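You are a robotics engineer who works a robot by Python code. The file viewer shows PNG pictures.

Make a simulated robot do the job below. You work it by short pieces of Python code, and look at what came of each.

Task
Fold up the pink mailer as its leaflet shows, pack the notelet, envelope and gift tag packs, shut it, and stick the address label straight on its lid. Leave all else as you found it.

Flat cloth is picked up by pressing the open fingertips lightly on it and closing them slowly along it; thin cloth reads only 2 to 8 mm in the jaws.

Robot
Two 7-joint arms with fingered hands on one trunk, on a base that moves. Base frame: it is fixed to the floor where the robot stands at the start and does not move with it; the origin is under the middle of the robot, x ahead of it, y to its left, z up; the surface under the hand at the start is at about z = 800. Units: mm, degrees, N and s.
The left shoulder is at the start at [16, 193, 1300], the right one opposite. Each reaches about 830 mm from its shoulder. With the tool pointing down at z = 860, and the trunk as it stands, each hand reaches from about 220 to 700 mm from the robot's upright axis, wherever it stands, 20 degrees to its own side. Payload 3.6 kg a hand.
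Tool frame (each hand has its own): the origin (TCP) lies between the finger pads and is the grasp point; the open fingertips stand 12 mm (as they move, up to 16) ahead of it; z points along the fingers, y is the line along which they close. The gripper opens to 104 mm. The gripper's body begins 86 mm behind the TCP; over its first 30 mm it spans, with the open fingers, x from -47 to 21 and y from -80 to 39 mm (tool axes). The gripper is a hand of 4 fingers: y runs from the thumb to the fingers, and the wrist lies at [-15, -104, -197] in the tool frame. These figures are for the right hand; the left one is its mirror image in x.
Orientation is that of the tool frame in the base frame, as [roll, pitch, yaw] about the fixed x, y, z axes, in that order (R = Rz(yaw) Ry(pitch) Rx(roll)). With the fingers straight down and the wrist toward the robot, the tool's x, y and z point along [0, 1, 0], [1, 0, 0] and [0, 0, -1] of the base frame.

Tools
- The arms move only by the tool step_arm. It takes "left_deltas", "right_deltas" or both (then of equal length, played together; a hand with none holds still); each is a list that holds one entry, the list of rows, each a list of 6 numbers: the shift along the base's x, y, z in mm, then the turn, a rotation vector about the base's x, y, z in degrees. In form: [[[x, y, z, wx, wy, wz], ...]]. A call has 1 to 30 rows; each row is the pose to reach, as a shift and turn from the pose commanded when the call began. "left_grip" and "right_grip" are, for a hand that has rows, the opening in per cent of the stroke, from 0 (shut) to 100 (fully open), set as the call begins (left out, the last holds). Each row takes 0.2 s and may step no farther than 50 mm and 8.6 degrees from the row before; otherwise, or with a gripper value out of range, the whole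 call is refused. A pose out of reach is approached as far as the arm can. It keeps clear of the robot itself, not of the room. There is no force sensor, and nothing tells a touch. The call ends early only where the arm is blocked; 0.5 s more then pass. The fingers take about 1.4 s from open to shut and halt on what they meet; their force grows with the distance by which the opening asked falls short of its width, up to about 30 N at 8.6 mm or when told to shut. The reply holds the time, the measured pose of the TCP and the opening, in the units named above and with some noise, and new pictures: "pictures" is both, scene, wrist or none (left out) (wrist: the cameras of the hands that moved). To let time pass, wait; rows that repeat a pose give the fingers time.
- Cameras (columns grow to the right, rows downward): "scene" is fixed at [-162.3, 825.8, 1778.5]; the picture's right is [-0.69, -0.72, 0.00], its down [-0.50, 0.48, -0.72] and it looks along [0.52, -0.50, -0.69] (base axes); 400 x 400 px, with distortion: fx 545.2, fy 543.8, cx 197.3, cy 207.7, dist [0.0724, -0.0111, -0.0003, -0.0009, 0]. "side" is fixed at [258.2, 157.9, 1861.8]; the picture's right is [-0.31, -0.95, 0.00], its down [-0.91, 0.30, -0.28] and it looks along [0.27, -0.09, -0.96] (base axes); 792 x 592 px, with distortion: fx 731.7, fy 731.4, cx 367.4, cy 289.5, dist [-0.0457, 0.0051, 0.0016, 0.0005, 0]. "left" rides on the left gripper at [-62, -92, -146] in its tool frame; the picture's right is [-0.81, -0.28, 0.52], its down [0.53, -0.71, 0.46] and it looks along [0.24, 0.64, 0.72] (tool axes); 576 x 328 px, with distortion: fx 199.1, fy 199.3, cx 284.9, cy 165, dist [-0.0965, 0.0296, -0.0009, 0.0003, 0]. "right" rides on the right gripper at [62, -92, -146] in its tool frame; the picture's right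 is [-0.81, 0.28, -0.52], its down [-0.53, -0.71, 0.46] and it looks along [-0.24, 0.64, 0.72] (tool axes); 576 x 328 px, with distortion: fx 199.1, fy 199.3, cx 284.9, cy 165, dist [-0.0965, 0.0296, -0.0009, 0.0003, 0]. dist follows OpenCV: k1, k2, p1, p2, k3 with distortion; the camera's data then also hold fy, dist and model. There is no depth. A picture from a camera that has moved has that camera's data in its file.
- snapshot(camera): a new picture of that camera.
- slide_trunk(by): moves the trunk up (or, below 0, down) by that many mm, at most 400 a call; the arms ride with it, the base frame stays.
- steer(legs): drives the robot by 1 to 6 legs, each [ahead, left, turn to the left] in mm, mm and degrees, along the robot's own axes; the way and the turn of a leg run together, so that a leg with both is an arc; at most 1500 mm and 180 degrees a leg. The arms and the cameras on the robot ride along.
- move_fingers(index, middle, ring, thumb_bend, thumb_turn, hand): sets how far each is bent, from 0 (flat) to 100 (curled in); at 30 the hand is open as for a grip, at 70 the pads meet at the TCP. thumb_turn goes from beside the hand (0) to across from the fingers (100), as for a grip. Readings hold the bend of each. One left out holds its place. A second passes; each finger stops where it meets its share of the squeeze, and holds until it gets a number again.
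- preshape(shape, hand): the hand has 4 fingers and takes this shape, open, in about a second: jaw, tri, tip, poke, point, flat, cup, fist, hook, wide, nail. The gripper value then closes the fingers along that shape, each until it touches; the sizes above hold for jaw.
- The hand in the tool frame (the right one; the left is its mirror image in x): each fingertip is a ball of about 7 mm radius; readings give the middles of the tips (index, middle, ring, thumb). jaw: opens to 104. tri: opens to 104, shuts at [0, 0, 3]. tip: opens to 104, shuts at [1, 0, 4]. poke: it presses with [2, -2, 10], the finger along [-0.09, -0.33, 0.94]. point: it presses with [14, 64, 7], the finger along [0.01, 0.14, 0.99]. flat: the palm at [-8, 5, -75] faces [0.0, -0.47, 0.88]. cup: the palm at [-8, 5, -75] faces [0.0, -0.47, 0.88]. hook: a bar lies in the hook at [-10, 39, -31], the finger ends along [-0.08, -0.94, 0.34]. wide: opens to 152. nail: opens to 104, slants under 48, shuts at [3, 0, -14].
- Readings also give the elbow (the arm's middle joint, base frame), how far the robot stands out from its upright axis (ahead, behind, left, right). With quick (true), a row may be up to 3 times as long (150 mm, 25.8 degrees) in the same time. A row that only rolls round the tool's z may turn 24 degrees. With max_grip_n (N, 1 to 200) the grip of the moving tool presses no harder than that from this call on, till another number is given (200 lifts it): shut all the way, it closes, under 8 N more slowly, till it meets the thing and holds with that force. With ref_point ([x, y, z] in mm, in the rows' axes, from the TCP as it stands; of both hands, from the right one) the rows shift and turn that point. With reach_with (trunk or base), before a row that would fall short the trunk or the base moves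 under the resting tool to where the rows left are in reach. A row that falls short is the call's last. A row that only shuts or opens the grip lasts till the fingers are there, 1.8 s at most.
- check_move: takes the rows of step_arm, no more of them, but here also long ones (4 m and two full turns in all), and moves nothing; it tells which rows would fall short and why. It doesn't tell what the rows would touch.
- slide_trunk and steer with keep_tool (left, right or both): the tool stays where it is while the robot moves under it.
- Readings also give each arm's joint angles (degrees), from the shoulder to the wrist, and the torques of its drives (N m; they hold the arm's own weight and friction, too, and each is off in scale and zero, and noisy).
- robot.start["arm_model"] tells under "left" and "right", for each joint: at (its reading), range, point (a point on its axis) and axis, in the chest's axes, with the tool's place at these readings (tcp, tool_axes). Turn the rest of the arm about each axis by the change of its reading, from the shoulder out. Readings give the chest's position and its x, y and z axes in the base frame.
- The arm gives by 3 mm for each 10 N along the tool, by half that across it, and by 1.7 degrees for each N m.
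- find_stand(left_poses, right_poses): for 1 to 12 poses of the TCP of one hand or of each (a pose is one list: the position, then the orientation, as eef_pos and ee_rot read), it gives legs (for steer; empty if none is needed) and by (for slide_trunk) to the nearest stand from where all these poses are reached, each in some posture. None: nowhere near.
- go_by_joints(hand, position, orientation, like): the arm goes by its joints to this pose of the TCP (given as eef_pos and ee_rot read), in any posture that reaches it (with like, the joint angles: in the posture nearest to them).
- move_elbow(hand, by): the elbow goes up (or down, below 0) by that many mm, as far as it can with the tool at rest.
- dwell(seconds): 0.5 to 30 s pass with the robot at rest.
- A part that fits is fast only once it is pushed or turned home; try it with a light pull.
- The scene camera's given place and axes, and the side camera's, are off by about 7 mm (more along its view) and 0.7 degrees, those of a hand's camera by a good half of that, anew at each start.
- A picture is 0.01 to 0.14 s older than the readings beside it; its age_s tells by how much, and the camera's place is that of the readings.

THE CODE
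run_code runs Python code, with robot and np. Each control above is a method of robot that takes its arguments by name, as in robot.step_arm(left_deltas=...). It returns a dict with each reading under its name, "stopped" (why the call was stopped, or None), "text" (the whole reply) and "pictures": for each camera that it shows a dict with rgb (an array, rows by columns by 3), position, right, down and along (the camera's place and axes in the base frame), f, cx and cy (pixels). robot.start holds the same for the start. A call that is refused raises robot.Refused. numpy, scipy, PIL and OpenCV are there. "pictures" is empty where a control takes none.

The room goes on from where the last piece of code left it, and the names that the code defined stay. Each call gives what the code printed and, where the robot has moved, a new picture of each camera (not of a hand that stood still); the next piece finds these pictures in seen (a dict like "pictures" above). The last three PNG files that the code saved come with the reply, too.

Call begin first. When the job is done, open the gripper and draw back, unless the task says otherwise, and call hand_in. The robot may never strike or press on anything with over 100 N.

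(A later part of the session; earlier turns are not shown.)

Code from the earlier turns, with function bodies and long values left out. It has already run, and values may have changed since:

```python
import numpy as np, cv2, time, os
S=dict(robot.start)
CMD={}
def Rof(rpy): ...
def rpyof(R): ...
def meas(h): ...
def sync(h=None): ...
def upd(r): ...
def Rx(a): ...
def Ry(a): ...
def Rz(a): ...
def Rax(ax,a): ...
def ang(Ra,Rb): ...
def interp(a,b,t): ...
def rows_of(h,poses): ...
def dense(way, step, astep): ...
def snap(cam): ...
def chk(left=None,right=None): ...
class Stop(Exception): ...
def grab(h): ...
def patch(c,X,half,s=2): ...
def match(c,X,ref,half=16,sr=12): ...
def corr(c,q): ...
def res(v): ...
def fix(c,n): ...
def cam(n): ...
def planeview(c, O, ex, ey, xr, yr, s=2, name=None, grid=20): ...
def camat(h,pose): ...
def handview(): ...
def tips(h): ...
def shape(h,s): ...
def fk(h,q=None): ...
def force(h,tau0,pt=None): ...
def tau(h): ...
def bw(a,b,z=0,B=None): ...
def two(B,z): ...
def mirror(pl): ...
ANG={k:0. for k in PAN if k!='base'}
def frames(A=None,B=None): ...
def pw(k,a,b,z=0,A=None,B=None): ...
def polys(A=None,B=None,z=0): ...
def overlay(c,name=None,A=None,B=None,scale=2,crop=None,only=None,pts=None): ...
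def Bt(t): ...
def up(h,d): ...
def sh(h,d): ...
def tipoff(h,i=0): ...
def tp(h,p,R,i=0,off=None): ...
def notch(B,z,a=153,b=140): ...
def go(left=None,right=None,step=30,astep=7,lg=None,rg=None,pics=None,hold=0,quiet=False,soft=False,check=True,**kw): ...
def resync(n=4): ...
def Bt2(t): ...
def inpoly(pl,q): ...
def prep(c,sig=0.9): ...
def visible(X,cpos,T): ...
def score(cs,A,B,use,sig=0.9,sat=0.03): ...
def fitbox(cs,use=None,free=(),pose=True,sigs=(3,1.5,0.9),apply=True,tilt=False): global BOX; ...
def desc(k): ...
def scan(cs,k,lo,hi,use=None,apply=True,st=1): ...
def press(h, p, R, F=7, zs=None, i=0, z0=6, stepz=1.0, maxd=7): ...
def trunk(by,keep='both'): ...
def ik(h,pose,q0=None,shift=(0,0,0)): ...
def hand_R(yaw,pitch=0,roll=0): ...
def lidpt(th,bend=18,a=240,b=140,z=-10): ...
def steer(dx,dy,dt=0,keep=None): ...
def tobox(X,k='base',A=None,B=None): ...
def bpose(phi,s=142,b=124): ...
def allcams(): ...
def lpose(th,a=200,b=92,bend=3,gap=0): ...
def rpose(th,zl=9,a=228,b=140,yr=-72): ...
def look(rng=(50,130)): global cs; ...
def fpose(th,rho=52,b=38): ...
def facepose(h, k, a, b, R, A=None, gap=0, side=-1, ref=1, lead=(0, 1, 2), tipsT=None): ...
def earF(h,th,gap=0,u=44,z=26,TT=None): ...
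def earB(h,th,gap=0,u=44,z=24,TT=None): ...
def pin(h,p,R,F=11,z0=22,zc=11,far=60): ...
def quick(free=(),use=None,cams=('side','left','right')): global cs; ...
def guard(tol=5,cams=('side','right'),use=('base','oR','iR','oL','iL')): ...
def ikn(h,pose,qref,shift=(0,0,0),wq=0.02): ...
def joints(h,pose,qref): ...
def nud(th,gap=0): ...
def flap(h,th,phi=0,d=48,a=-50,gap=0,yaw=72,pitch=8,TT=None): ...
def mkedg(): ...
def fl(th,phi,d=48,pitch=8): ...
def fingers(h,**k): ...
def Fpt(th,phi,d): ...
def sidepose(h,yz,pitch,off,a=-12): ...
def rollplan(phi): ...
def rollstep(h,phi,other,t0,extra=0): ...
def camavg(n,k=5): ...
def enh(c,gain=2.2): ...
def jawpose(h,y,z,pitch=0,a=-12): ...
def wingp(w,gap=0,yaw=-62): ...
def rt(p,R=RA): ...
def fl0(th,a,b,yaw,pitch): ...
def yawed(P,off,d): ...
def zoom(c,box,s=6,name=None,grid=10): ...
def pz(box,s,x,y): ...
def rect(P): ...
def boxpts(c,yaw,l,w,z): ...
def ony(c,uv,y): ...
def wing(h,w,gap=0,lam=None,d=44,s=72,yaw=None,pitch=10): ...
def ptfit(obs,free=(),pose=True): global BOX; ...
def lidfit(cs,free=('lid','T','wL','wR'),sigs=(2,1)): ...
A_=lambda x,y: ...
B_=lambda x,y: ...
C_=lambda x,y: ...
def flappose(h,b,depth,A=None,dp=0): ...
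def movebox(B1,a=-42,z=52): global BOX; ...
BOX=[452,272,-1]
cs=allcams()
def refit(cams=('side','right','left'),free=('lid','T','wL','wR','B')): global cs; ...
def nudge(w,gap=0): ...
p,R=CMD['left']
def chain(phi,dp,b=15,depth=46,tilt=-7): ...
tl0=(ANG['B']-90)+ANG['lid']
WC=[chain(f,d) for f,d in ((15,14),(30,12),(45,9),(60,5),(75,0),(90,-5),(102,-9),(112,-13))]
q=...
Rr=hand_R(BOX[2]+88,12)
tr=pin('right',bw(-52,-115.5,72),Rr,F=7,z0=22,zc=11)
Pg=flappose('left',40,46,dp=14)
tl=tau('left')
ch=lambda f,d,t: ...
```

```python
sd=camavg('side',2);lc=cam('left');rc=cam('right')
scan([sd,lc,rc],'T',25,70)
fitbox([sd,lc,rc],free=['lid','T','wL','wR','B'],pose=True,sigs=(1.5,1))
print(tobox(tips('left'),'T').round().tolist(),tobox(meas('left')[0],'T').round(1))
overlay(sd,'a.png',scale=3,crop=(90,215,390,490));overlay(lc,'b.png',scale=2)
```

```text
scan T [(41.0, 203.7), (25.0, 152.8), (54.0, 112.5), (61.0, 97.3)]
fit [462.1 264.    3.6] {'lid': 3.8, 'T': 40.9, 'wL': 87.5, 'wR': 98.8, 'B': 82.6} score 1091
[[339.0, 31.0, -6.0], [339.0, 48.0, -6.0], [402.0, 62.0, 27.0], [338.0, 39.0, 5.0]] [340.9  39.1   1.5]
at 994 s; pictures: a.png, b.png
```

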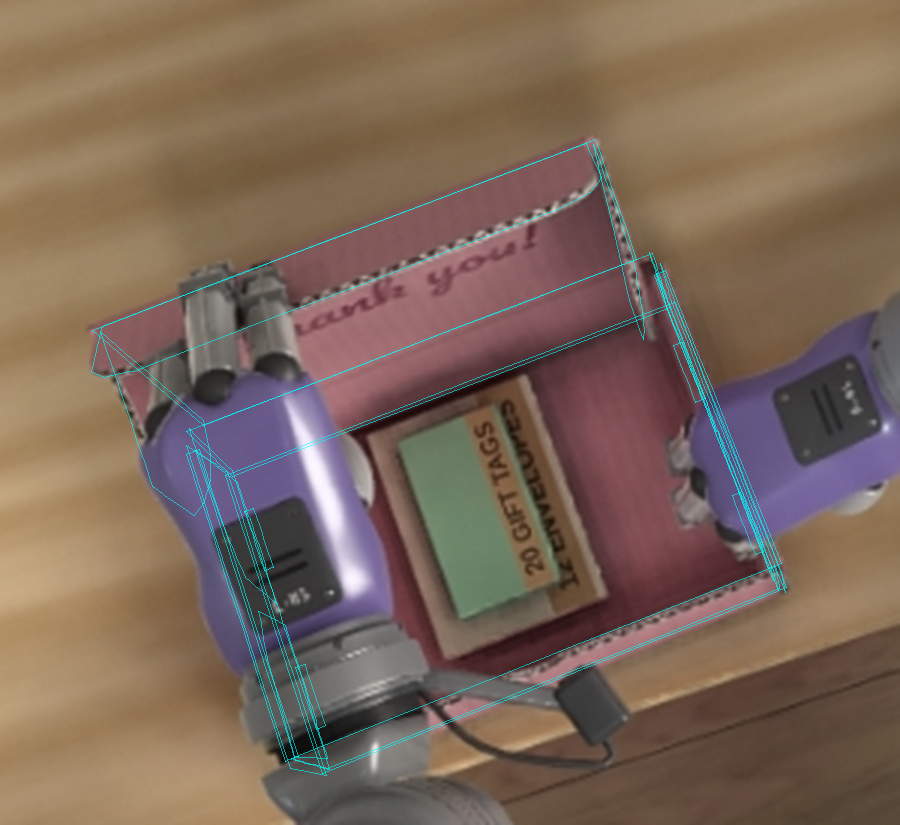

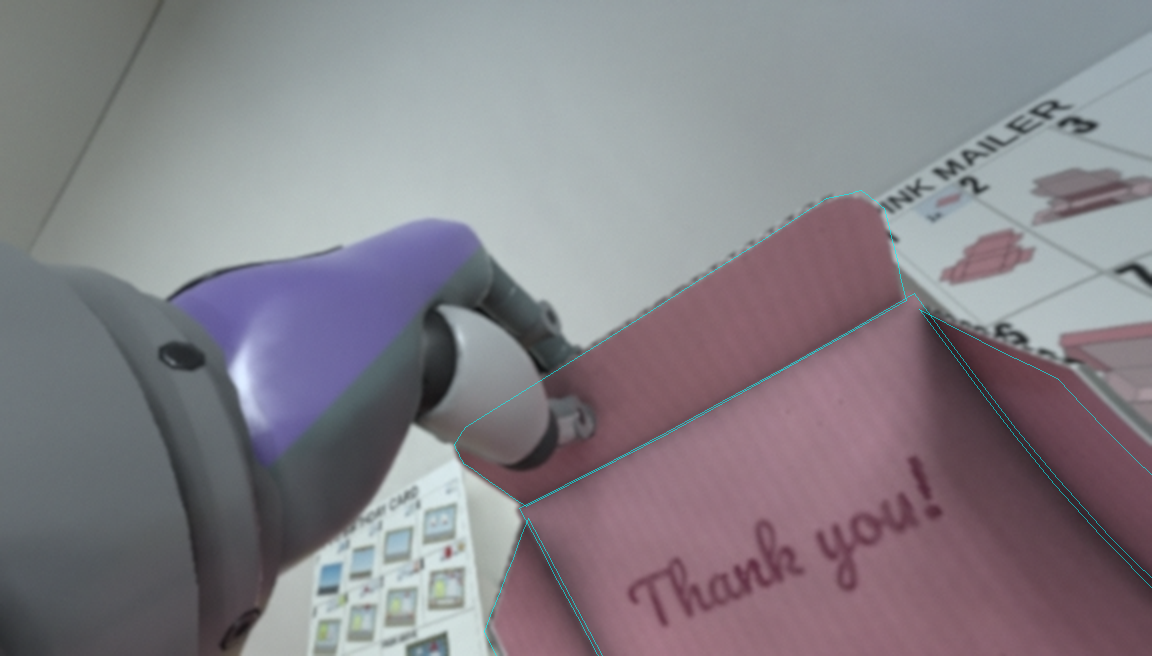

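```python
ch=lambda f,d,t:chain(f,d,b=39,depth=44,tilt=t)
go(left=[ch(64,2,-7),ch(75,-3,-8),ch(88,-8,-8)],step=4,astep=3,hold=1)
print(force('left',tl).round(1),force('right',tr).round(1))
sd=cam('side');lc=cam('left');rc=cam('right')
scan([sd,lc,rc],'T',55,100)
fitbox([sd,lc,rc],free=['lid','T','wL','wR','B'],pose=True,sigs=(2,1))
print(tobox(tips('left'),'T').round().tolist(),tobox(meas('left')[0],'T').round(1))
overlay(sd,'a.png',scale=3,crop=(90,215,390,490));overlay(lc,'b.png',scale=2)
```

```text
left at [ 522.4  306.1 1032.4] err [-0.3 -0.7  4.2] aerr 0.7 w 0.0 q [ 34  25 -74 102 -81 -76 100]
[5.7 1.2 9.2] [ 0.  -0.4  6.2]
scan T [(100.0, 125.0), (82.0, 116.4), (61.0, 92.2)]
fit [461.3 263.7   3.6] {'lid': 1.9, 'T': 103.6, 'wL': 91.7, 'wR': 98.5, 'B': 80.7} score 1144
[[334.0, 29.0, -21.0], [334.0, 47.0, -22.0], [401.0, 63.0, -41.0], [339.0, 38.0, -12.0]] [339.2  38.5 -18. ]
at 996 s; pictures: scene, left, side, a.png, b.png
```

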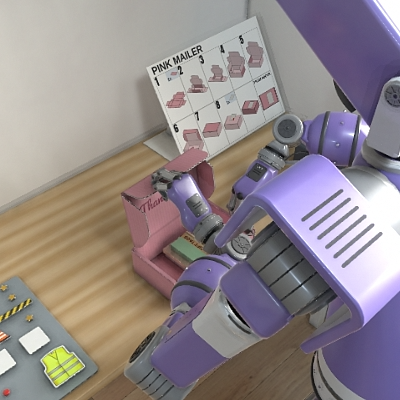

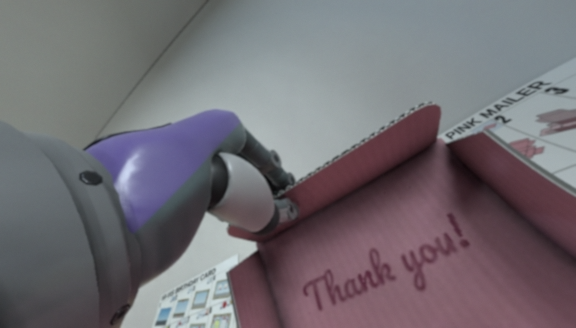

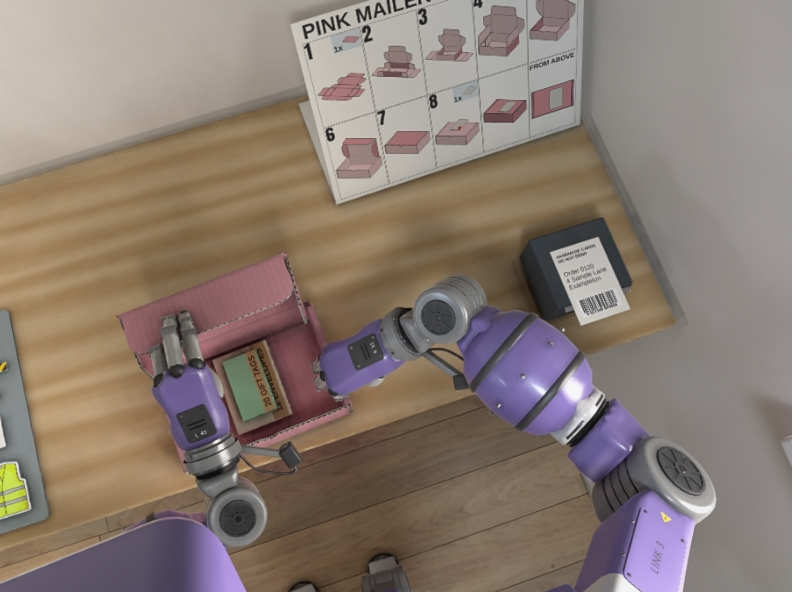

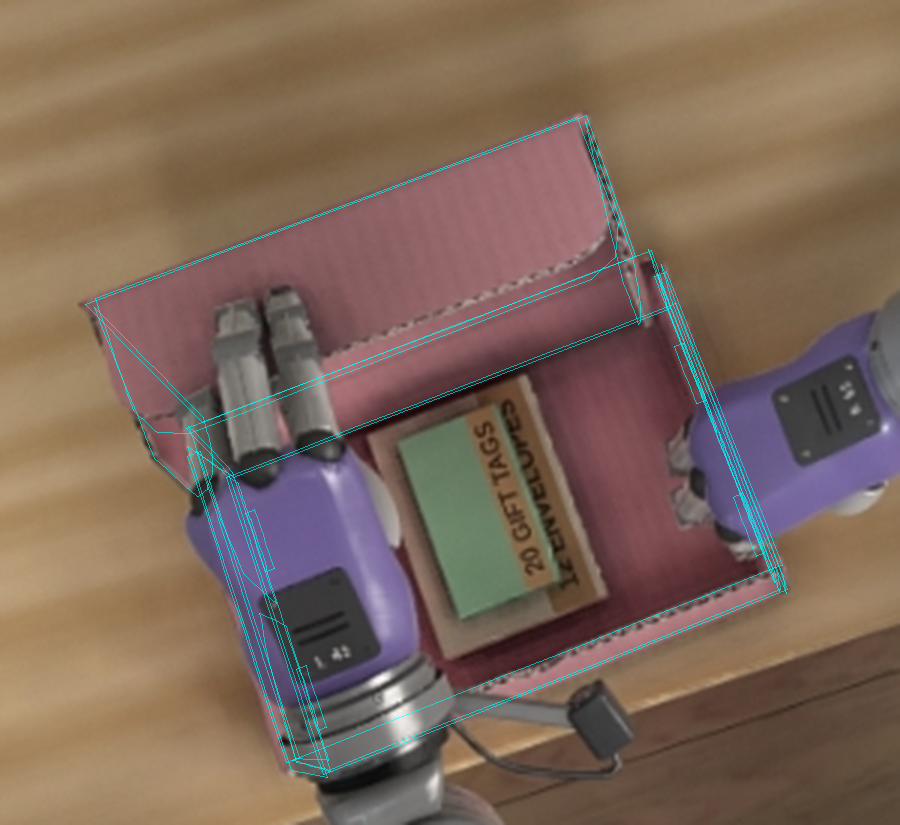

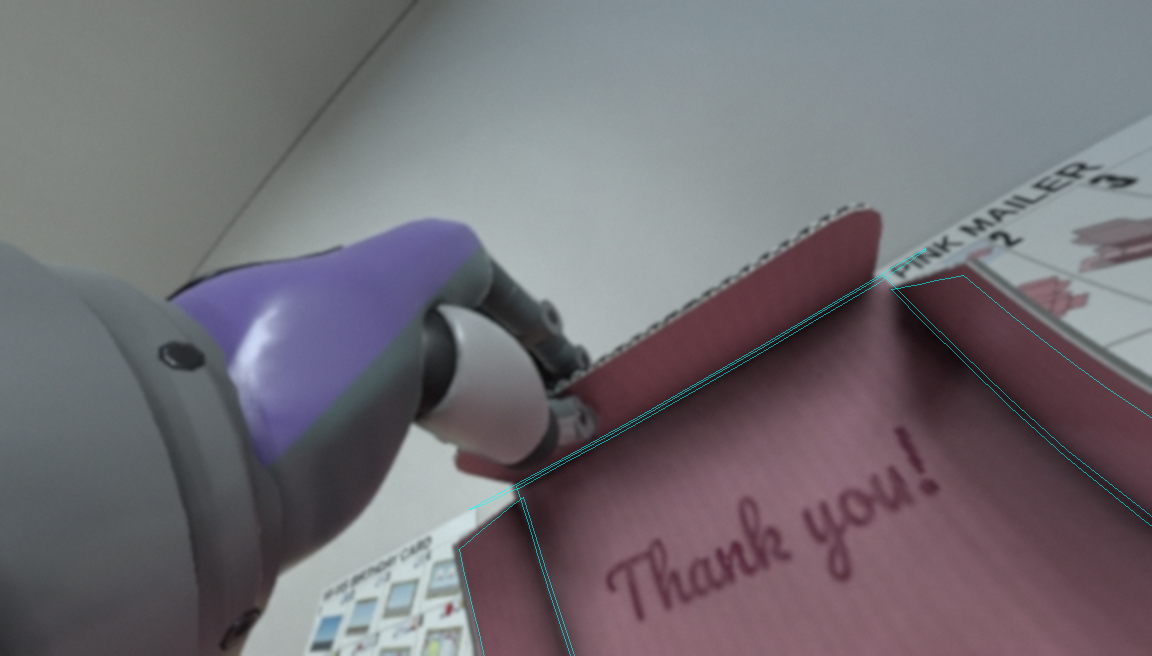

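```python
ANG.update(T=82,B=82,lid=0.6)
def Tfrom_hand(h='left'):
    x=tobox(meas(h)[0],'lid');return np.degrees(np.arctan2(x[2]+1.4,x[0]-297))
print('T by hand %.1f'%Tfrom_hand())
go(left=[ch(98,-12,-8),ch(108,-17,-9),ch(117,-24,-9)],step=4,astep=3,hold=2)
sd=cam('side');lc=cam('left');print('T by hand %.1f'%Tfrom_hand(),force('left',tl).round(1),force('right',tr).round(1))
go(left=[ch(105,-16,-9),ch(90,-10,-8),ch(76,-4,-8)],step=5,astep=3,hold=1)
p,R=CMD['left']
go(left=(p,R),lg=35,hold=4,quiet=True)
go(left=(p-R[:,2]*55,R),step=10,hold=1,quiet=True)
ANG['T']=110;overlay(lc,'a.png',scale=2)
cs=allcams();scan(cs,'T',60,92);fitbox(cs,free=['lid','T','wL','wR','B'],pose=True,sigs=(1.5,1))
overlay(cs[0],'b.png',scale=3,crop=(90,215,390,490));overlay(cs[2],'c.png',scale=2)
```

```text
T by hand 81.7
left at [ 528.2  307.1 1012.6] err [1.6 0.2 6.1] aerr 1.5 w 0.0 q [ 36  21 -78  85 -96 -84 115]
T by hand 109.8 [ 3.   2.5 14.9] [ 0.7 -0.5  6. ]
left at [ 527.2  305.7 1037.9] err [ 2.  -1.1  1. ] aerr 0.3 w 0.0 q [ 34  25 -70 110 -69 -75  89]
scan T [(72.0, 292.0), (92.0, 169.1)]
fit [462.4 263.5   3.2] {'lid': 0.4, 'T': 71.5, 'wL': 93.7, 'wR': 93.9, 'B': 81.9} score 1611
at 1004 s; pictures: scene, left, side, a.png, b.png, c.png
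```

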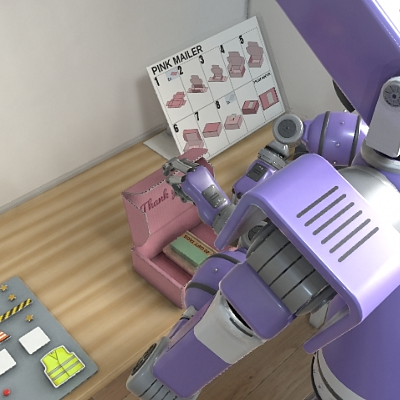

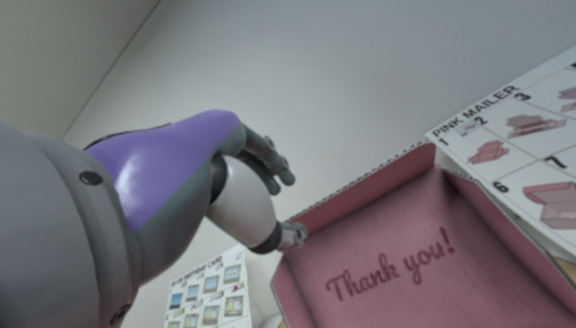

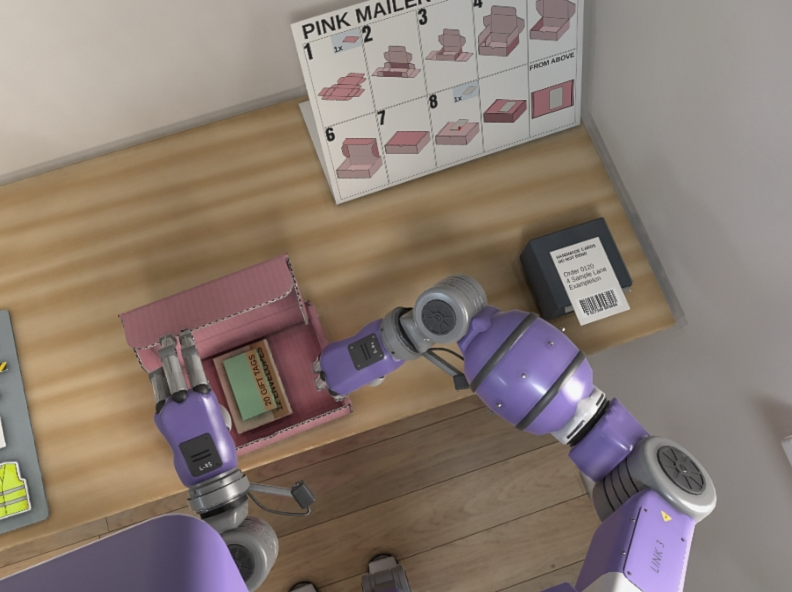

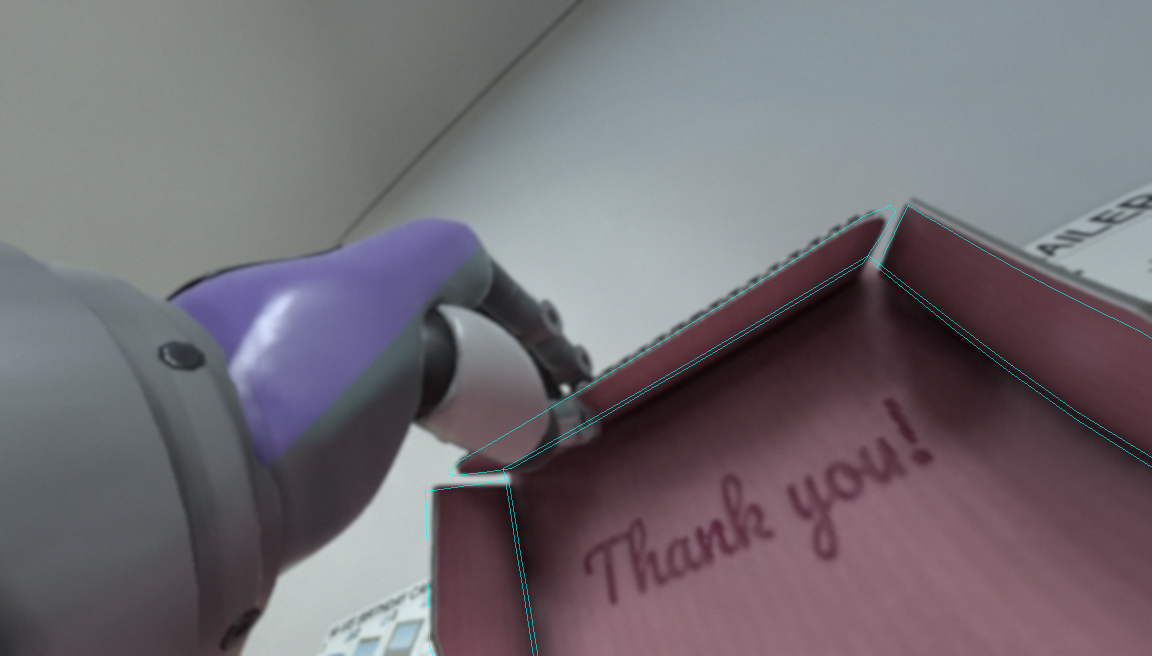

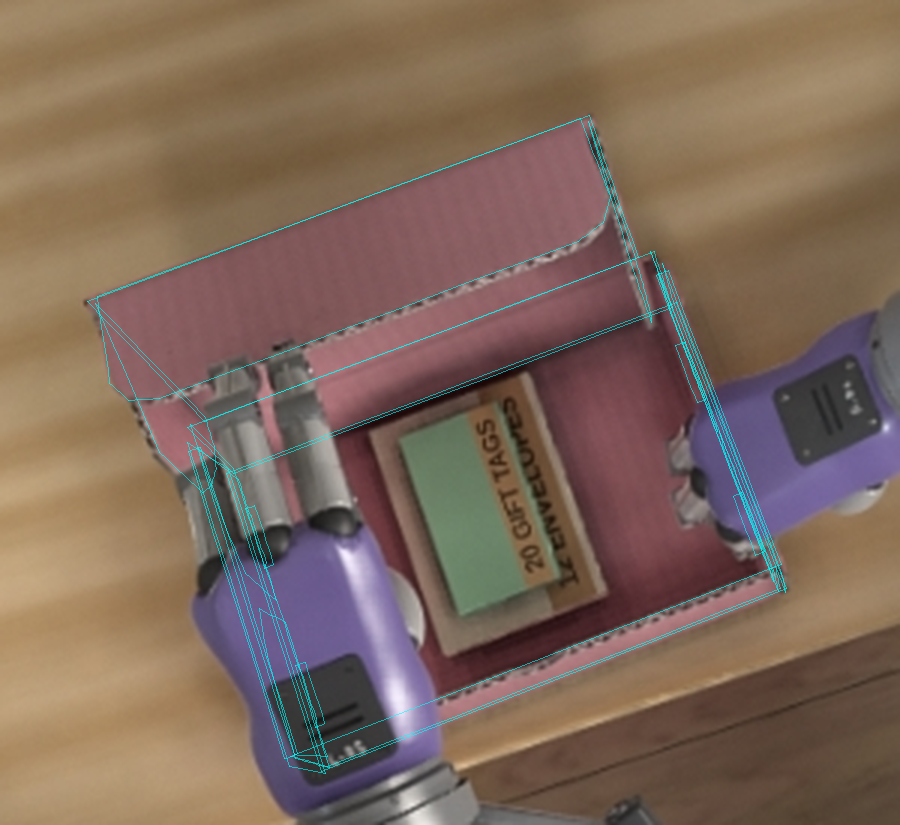

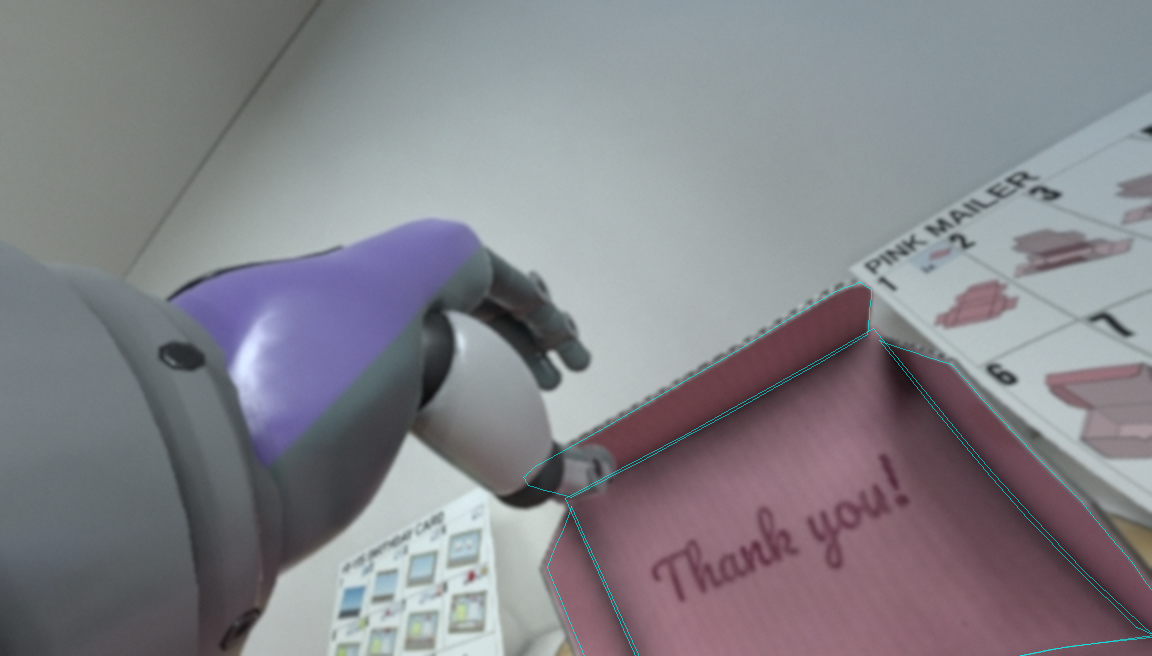

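```python
p,R=CMD['left']
go(left=[(p+[-35,10,25],hand_R(0,50)),(np.array([450,310,1115.]),hand_R(0,25))],step=15,astep=5)
shape('left','jaw')
p,R=CMD['right'];go(right=(p+[0,0,25],R),step=6,quiet=True)
Rr=hand_R(BOX[2]+85,42);go(right=(bw(-52,-130,110),Rr),rg=14,step=10,astep=4,hold=3)
off=(tipoff('right',0)+tipoff('right',1))/2;print(S['right_fingertips'])
pr=bw(-52,-117,72+7)-Rr@off
tr=pin('right',pr,Rr,F=9,z0=12,zc=1);print(tobox(tips('right')).round().tolist())
def LA(tilt,phi=None,B=None):
    B=ANG['B'] if B is None else B
    return dict(B=B,lid=tilt-(B-90),T=ANG['T'] if phi is None else phi)
FO=np.array([2.5,59,3.7])
def lidpush(tilt,s,pitch,gap=0,b=-10,B=None,fo=None):
    Rk,t=frames(LA(tilt,None,B))['lid'];X=t+Rk@np.array([147+s,b,-1.4-8.5-gap]);R=hand_R(BOX[2],pitch)
    return (X-R@(FO if fo is None else fo),R)
q=np.array(S['left_joint angles'])
for a in [(-8,138,15,8),(10,136,14,0),(25,130,10,0),(38,120,4,0),(48,108,-2,0)]:
    P=lidpush(*a);q,e,el=ik('left',P,q);print(a,P[0].round(),q.round(),round(e,1),el.round())
```

```text
left at [ 451.2  308.2 1113. ] err [ 1.2 -1.8 -2. ] aerr 0.1 w 36.2 q [  42   17  -51  141  -14 -109   47]
right at [416.8 130.1 911.8] err [-1.  -0.7 -1.5] aerr 0.5 w 14.8 q [ 22  40 -23  79 123 -76 -98]
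[[6.7, 14.7, 3.6], [-10.8, 14.0, 4.1], [-27.8, 14.5, 0.0], [-0.1, -14.8, 2.7]]
pin right z -5.3 [ 0.8 -0.1  8.2]
[[-60.0, -116.0, 78.0], [-42.0, -117.0, 78.0], [-26.0, -122.0, 81.0], [-55.0, -139.0, 59.0]]
(-8, 138, 15, 8) [527. 255. 994.] [ 41.   9. -52. 109. -13. -91.  54.] 0.0 [ 241.  491. 1044.]
(10, 136, 14, 0) [476. 252. 997.] [ 37.  10. -55. 118. -16. -98.  55.] 0.1 [ 221.  494. 1032.]
(25, 130, 10, 0) [444. 250. 987.] [  35.    9.  -56.  121.  -15. -102.   55.] 0.0 [ 208.  492. 1024.]
(38, 120, 4, 0) [423. 249. 971.] [  33.    9.  -55.  121.  -12. -105.   54.] 0.0 [ 200.  488. 1020.]
(48, 108, -2, 0) [416. 248. 956.] [  32.    7.  -53.  119.   -7. -106.   53.] 0.0 [ 199.  483. 1019.]
at 1018 s; pictures: scene, right, left, side
```

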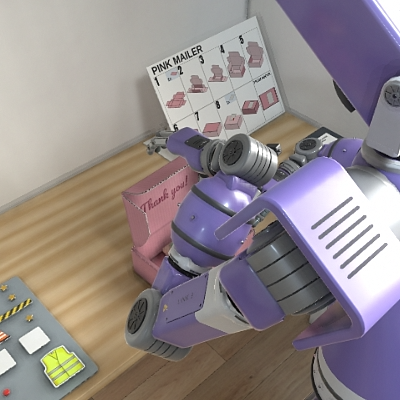

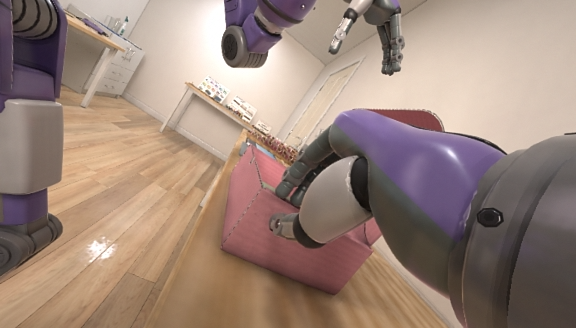

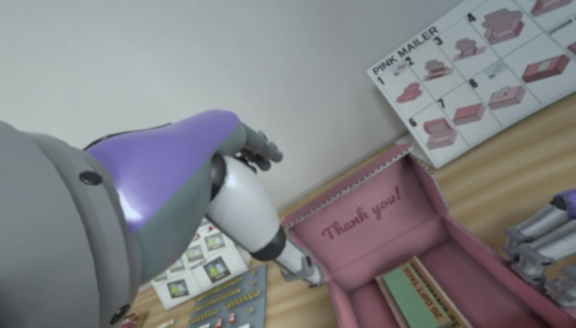

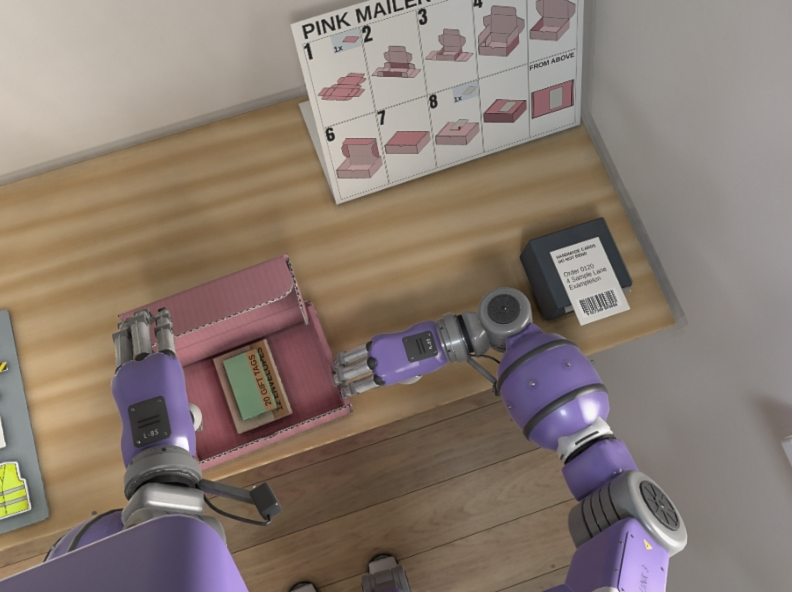

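```python
P0=lidpush(-8,138,16,10)
go(left=[(P0[0]+[-15,20,105],hand_R(BOX[2],22)),(P0[0]+[0,0,60],hand_R(BOX[2],18))],step=15,astep=4)
upd(robot.move_elbow(hand='left',by=40));resync(2);print(S['left_joint angles'],S['left_elbow'])
go(left=P0,step=10,hold=1)
go(left=[lidpush(-6,138,16),lidpush(5,137,15),lidpush(15,134,14,B=85),lidpush(24,131,13,B=87)],step=5,astep=3,hold=1)
ANG.update(LA(24,B=87));refit()
print(tobox(tips('left'),'lid').round().tolist(),force('right',tr).round(1))
overlay(cs[0],'a.png',scale=3,crop=(90,215,390,490));overlay(cs[2],'b.png',scale=2)
```

```text
left at [ 529.   253.4 1054.3] err [-0.4 -1.3  1.1] aerr 0.4 w 95.4 q [ 46   7 -51 114 -13 -98  51]
[57.1, 14.3, -62.9, 113.5, -2.2, -99.5, 65.4] [298.7, 517.2, 1100.8]
left at [529.7 254.2 992.6] err [ 0.3 -0.5 -0.6] aerr 0.4 w 95.4 q [ 52  16 -66 108  -4 -92  68]
left at [440.4 250.1 984.7] err [ 0.8  0.4 -1.2] aerr 0.1 w 95.1 q [  46   16  -70  122   -9 -104   71]
fit [461.7 264.2   3.3] {} score 834
fit [461.  264.2   3.5] {'lid': 25.3, 'T': 71.4, 'wL': 92.6, 'wR': 95.9, 'B': 89.5} score 1404
[[275.0, -18.0, -8.0], [275.0, -2.0, -16.0], [277.0, 15.0, -18.0], [302.0, -13.0, 100.0]] [0.9 0.5 9.8]
at 1036 s; pictures: scene, left, side, a.png, b.png
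```

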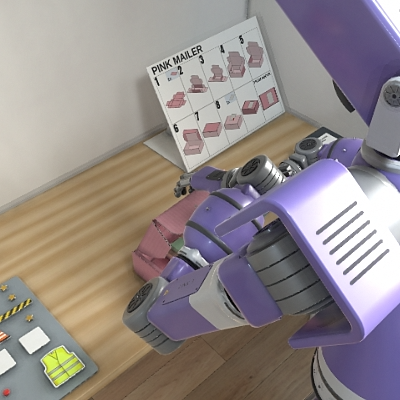

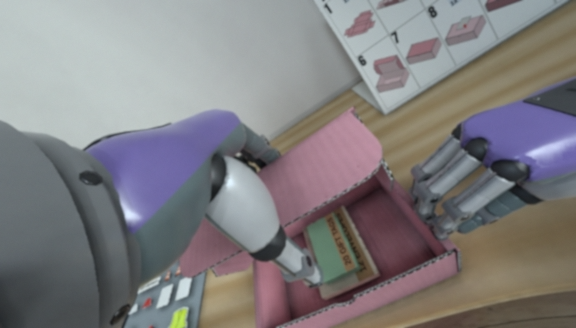

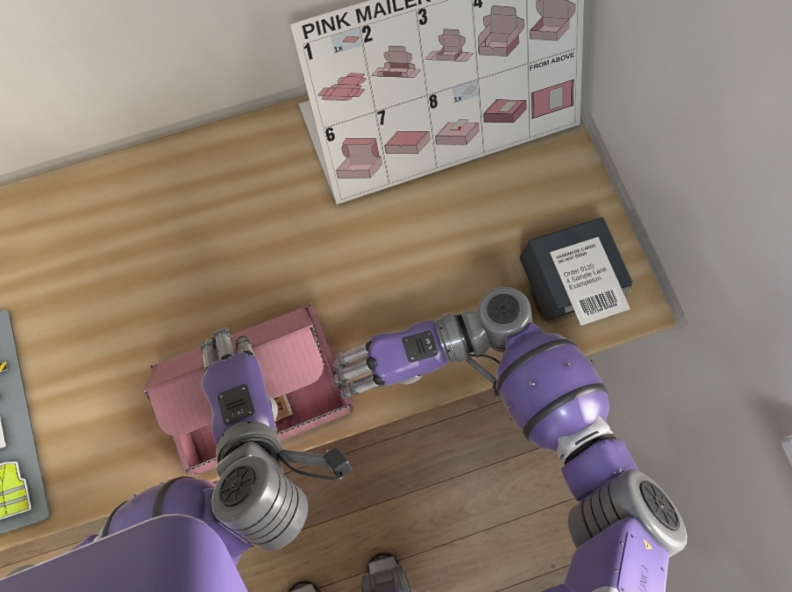

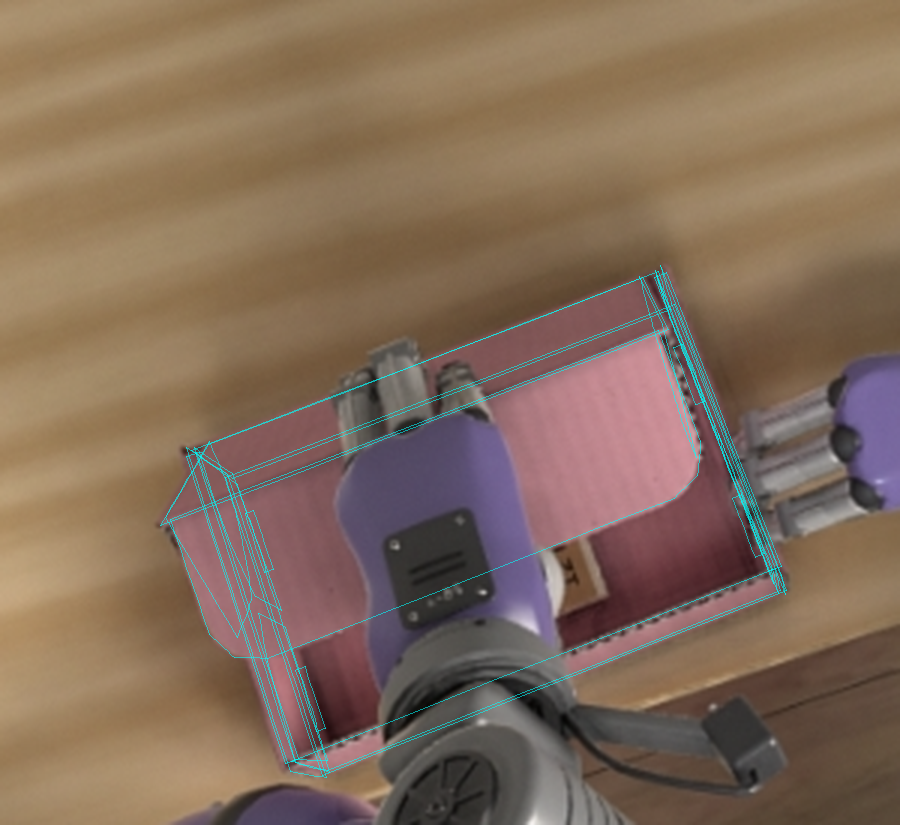

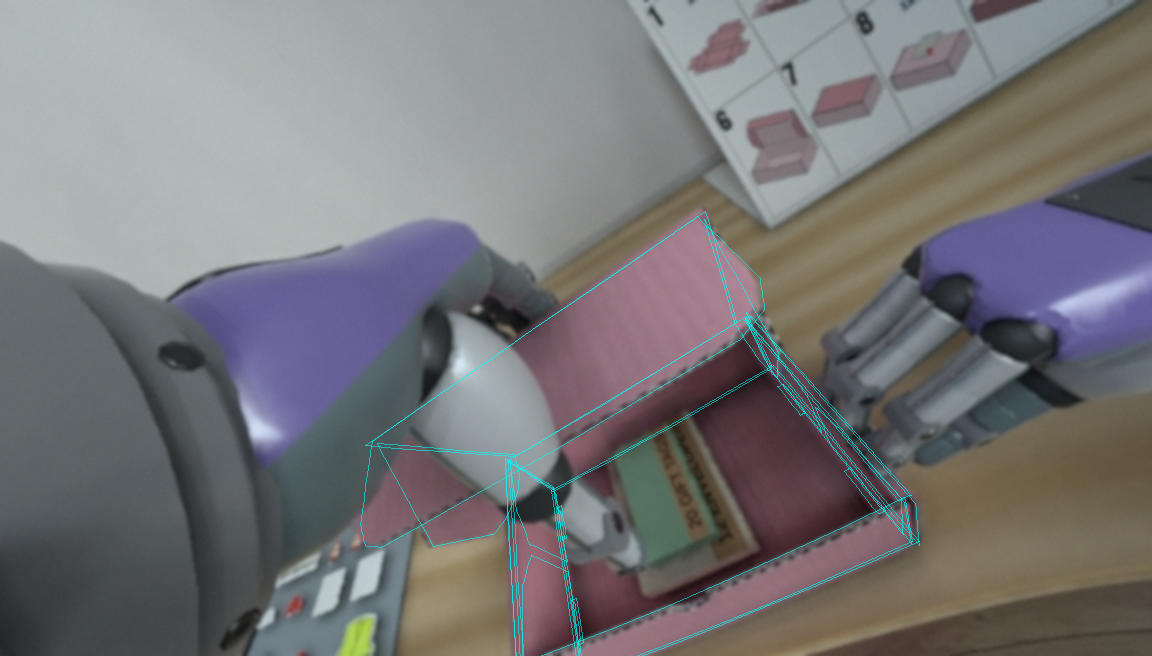

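```python
ANG['B']=89.5
go(left=[lidpush(30,127,12,gap=3),lidpush(39,119,9,gap=3),lidpush(47,110,6,gap=2)],step=5,astep=3,hold=1)
ANG.update(LA(47));refit()
print(tobox(tips('left'),'lid').round().tolist(),force('right',tr).round(1),S['left_fingertips'])
overlay(cs[0],'a.png',scale=3,crop=(90,255,390,530));overlay(cs[2],'b.png',scale=2);overlay(cs[1],'c.png',scale=2)
```

```text
left at [407.7 248.3 952.2] err [ 1.  -0.  -0.6] aerr 0.5 w 95.6 q [  42   16  -70  122   -6 -105   72]
fit [460.  263.1   3.8] {} score 704
fit [459.5 263.7   4.1] {'lid': 48.3, 'T': 72.4, 'wL': 93.5, 'wR': 95.1, 'B': 89.7} score 1387
[[259.0, -19.0, -7.0], [254.0, -2.0, -15.0], [255.0, 15.0, -19.0], [336.0, -12.0, 71.0]] [0.7 0.8 9.2] [[-6.2, 49.7, 5.4], [11.2, 58.7, 3.6], [27.8, 60.5, 0.2], [-1.1, -60.0, 1.0]]
at 1043 s; pictures: scene, left, side, a.png, b.png, c.png
```

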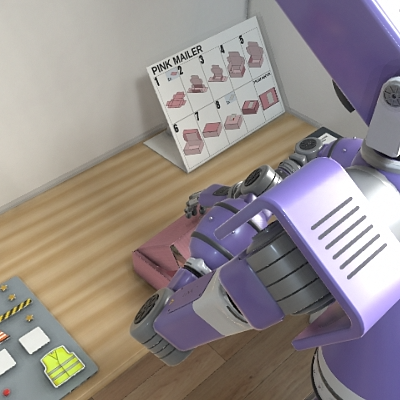

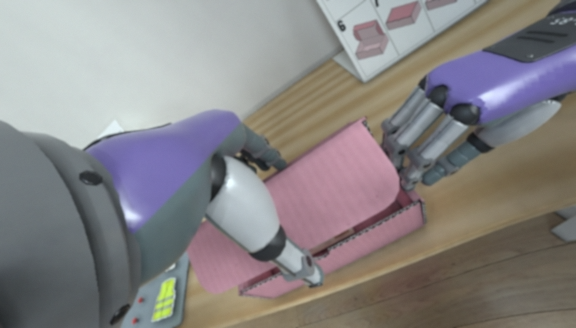

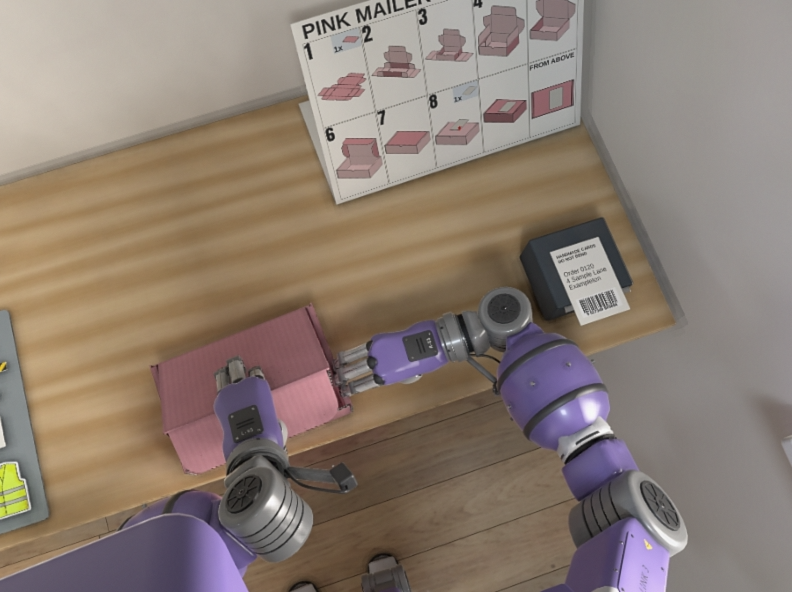

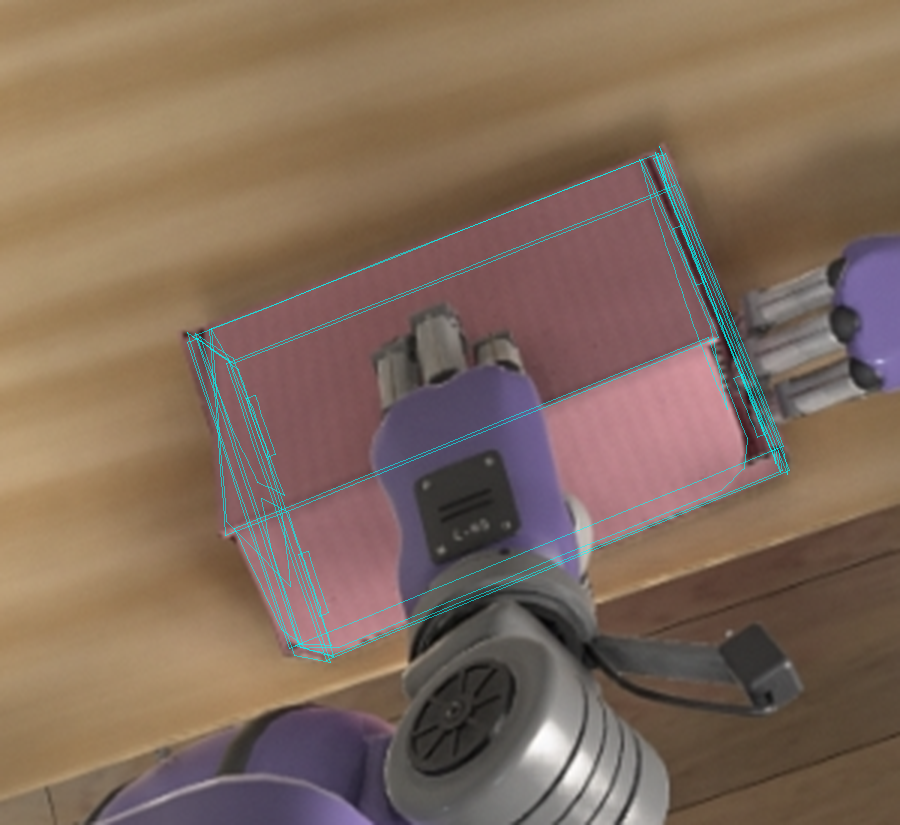

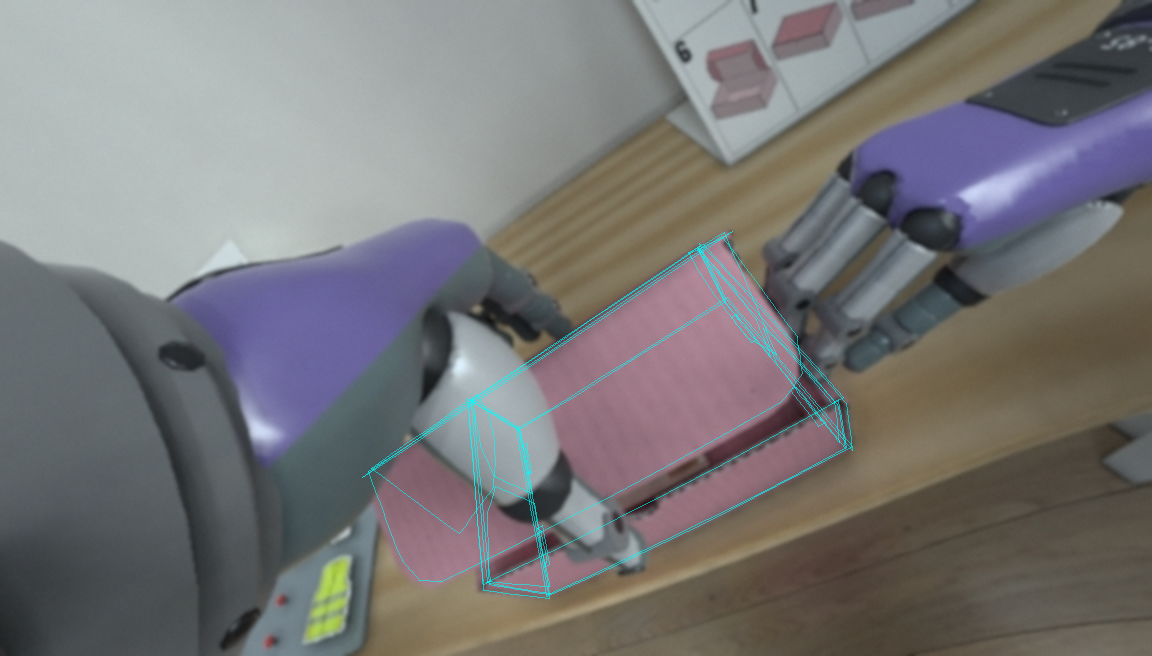

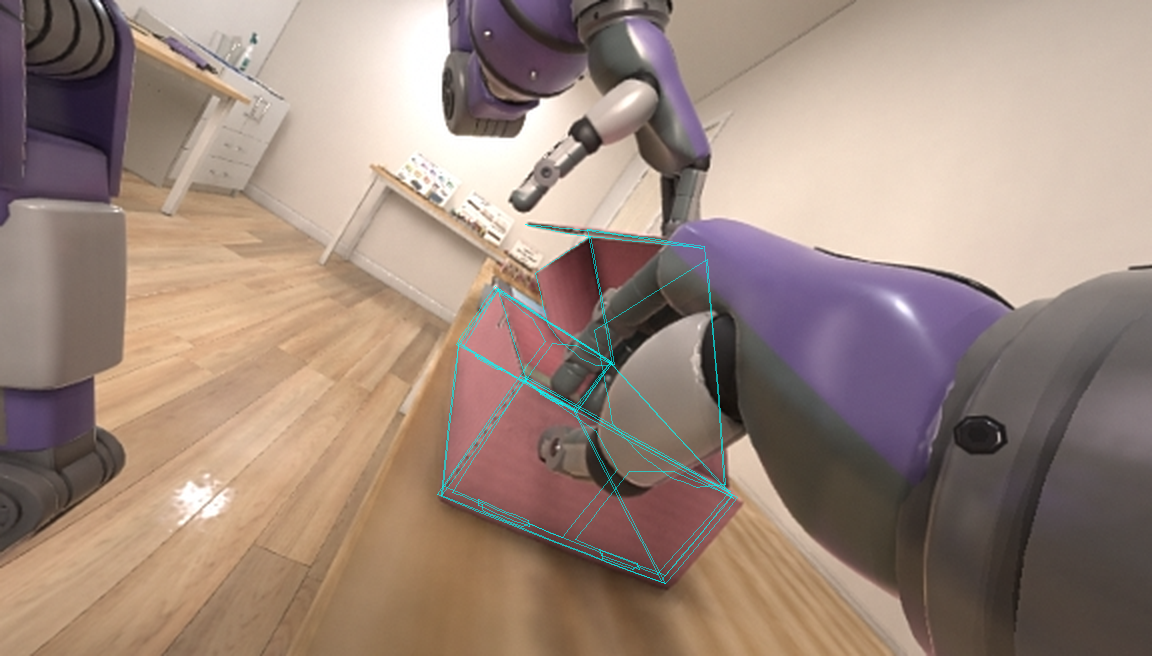

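```python
for yw,pt in ((80,15),(70,15),(70,25),(62,20)):
    P=(bw(92,-25,58),hand_R(BOX[2]+yw,pt));q,e,el=ikn('right',P,S['right_joint angles']);print(yw,pt,q.round(),round(e,1),el.round())
def corner(tilt,phi,dT=38,D=80,gT=0,gF=0,b=-12,tho=None):
    T=frames(LA(tilt,phi));Rk,t=T['T'];Tt=t+Rk@np.array([297+dT,b,-1.4-8.5-gT])
    Rk,t=T['lid'];ss=np.arange(145,40,-.25);Fs=t+np.c_[147+ss,np.full_like(ss,b),np.full_like(ss,-1.4-8.5-gF)]@Rk.T
    i=np.argmin(abs(np.linalg.norm(Fs-Tt,axis=1)-D));v=Fs[i]-Tt
    pit=np.degrees(np.arctan2(v[2],np.hypot(v[0],v[1])));R=hand_R(BOX[2],pit)
    return ((Tt+Fs[i])/2-R@np.array([0,0,3.3]),R),ss[i],pit
q=np.array(S['left_joint angles'])
for D in (80,70):
  for a in [(49,72),(52,85),(57,98),(60,108),(66,108),(70,107)]:
    P,s,pit=corner(*a,D=D);q,e,el=ik('left',P,q);print(D,a,'s %.0f pitch %.0f'%(s,pit),P[0].round(),q.round(),round(e,1))
```

```text
80 15 [ 47.  10. -24.  55.  73. -73. -80.] 0.0 [ 272.   37. 1068.]
70 15 [ 41.  12. -24.  66.  69. -66. -69.] 0.0 [ 246.   26. 1050.]
70 25 [ 39.  14. -24.  61.  84. -62. -80.] 0.0 [ 239.   16. 1048.]
62 20 [ 35.  14. -24.  71.  71. -57. -65.] 0.0 [ 221.   14. 1037.]
80 (49, 72) s 102 pitch -9 [427. 249. 956.] [  46.   13.  -59.  113.   13. -108.   66.] 0.3
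80 (52, 85) s 96 pitch -3 [427. 249. 944.] [  44.   14.  -63.  115.    6. -104.   69.] 0.0
80 (57, 98) s 89 pitch 3 [427. 249. 929.] [  42.   16.  -68.  116.   -3. -100.   72.] 0.0
80 (60, 108) s 82 pitch 6 [430. 250. 920.] [ 41.  17. -70. 115.  -7. -97.  73.] 0.0
80 (66, 108) s 82 pitch 12 [426. 249. 908.] [ 39.  18. -75. 114. -16. -95.  77.] 0.0
80 (70, 107) s 83 pitch 16 [423. 249. 901.] [ 38.  18. -78. 113. -22. -93.  80.] 0.0
70 (49, 72) s 114 pitch -4 [422. 249. 960.] [  45.   14.  -62.  117.    7. -107.   68.] 0.0
70 (52, 85) s 109 pitch 3 [422. 249. 948.] [  43.   15.  -67.  118.   -2. -104.   71.] 0.0
70 (57, 98) s 102 pitch 10 [422. 249. 933.] [  41.   17.  -72.  118.  -11. -100.   74.] 0.1
70 (60, 108) s 95 pitch 13 [425. 249. 923.] [ 40.  18. -75. 117. -15. -97.  76.] 0.0
70 (66, 108) s 95 pitch 19 [420. 249. 911.] [ 38.  18. -79. 115. -24. -95.  80.] 0.0
70 (70, 107) s 96 pitch 23 [417. 249. 903.] [ 37.  19. -82. 113. -30. -93.  83.] 0.0
at 1043 s; pictures: none, as the robot has not moved
```

```python
p,R=CMD['right']
Rb=hand_R(BOX[2]+74,15,5)
go(right=[(p+[0,-6,18],R),(bw(-35,-185,115),hand_R(BOX[2]+80,30))],step=10,astep=3,quiet=True)
go(right=[(bw(105,-170,110),Rb),(bw(108,-28,95),Rb),(bw(104,-28,58),Rb)],rg=0,step=18,astep=4,hold=1)
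refit();print(tobox(tips('right')).round().tolist())
tr=tau('right')
ext=tobox(tips('right'))[:,0].min()-7-78;print('gap',ext)
p,R=CMD['right'];go(right=(p-Rz(BOX[2])@np.array([ext-0.5,0,0]),R),step=3,hold=1)
refit();print(tobox(tips('right')).round().tolist())
overlay(cs[0],'a.png',scale=3,crop=(120,235,420,510));overlay(cs[1],'c.png',scale=2)
```

```text
right at [563.8 243.7 856.3] err [-1.5  0.5 -5. ] aerr 0.6 w 0.2 q [ 54  15 -43  48  91 -63 -76]
fit [458.6 263.7   4.1] {} score 486
fit [458.9 263.9   4.2] {'lid': 48.5, 'T': 72.0, 'wL': 95.2, 'wR': 96.2, 'B': 89.4} score 1095
[[98.0, -21.0, 51.0], [112.0, -27.0, 50.0], [131.0, -32.0, 52.0], [103.0, -27.0, 52.0]]
gap 13.219757660778981
right at [552.  240.3 857.2] err [-0.6 -2.  -4.1] aerr 0.7 w 0.2 q [ 52  18 -43  54  90 -63 -73]
fit [454.9 263.    3.8] {} score 504
fit [455.5 264.8   3.4] {'lid': 49.0, 'T': 74.8, 'wL': 96.6, 'wR': 93.8, 'B': 88.4} score 990
[[90.0, -24.0, 52.0], [103.0, -29.0, 51.0], [123.0, -34.0, 52.0], [95.0, -30.0, 53.0]]
at 1060 s; pictures: scene, right, side, a.png, c.png
```

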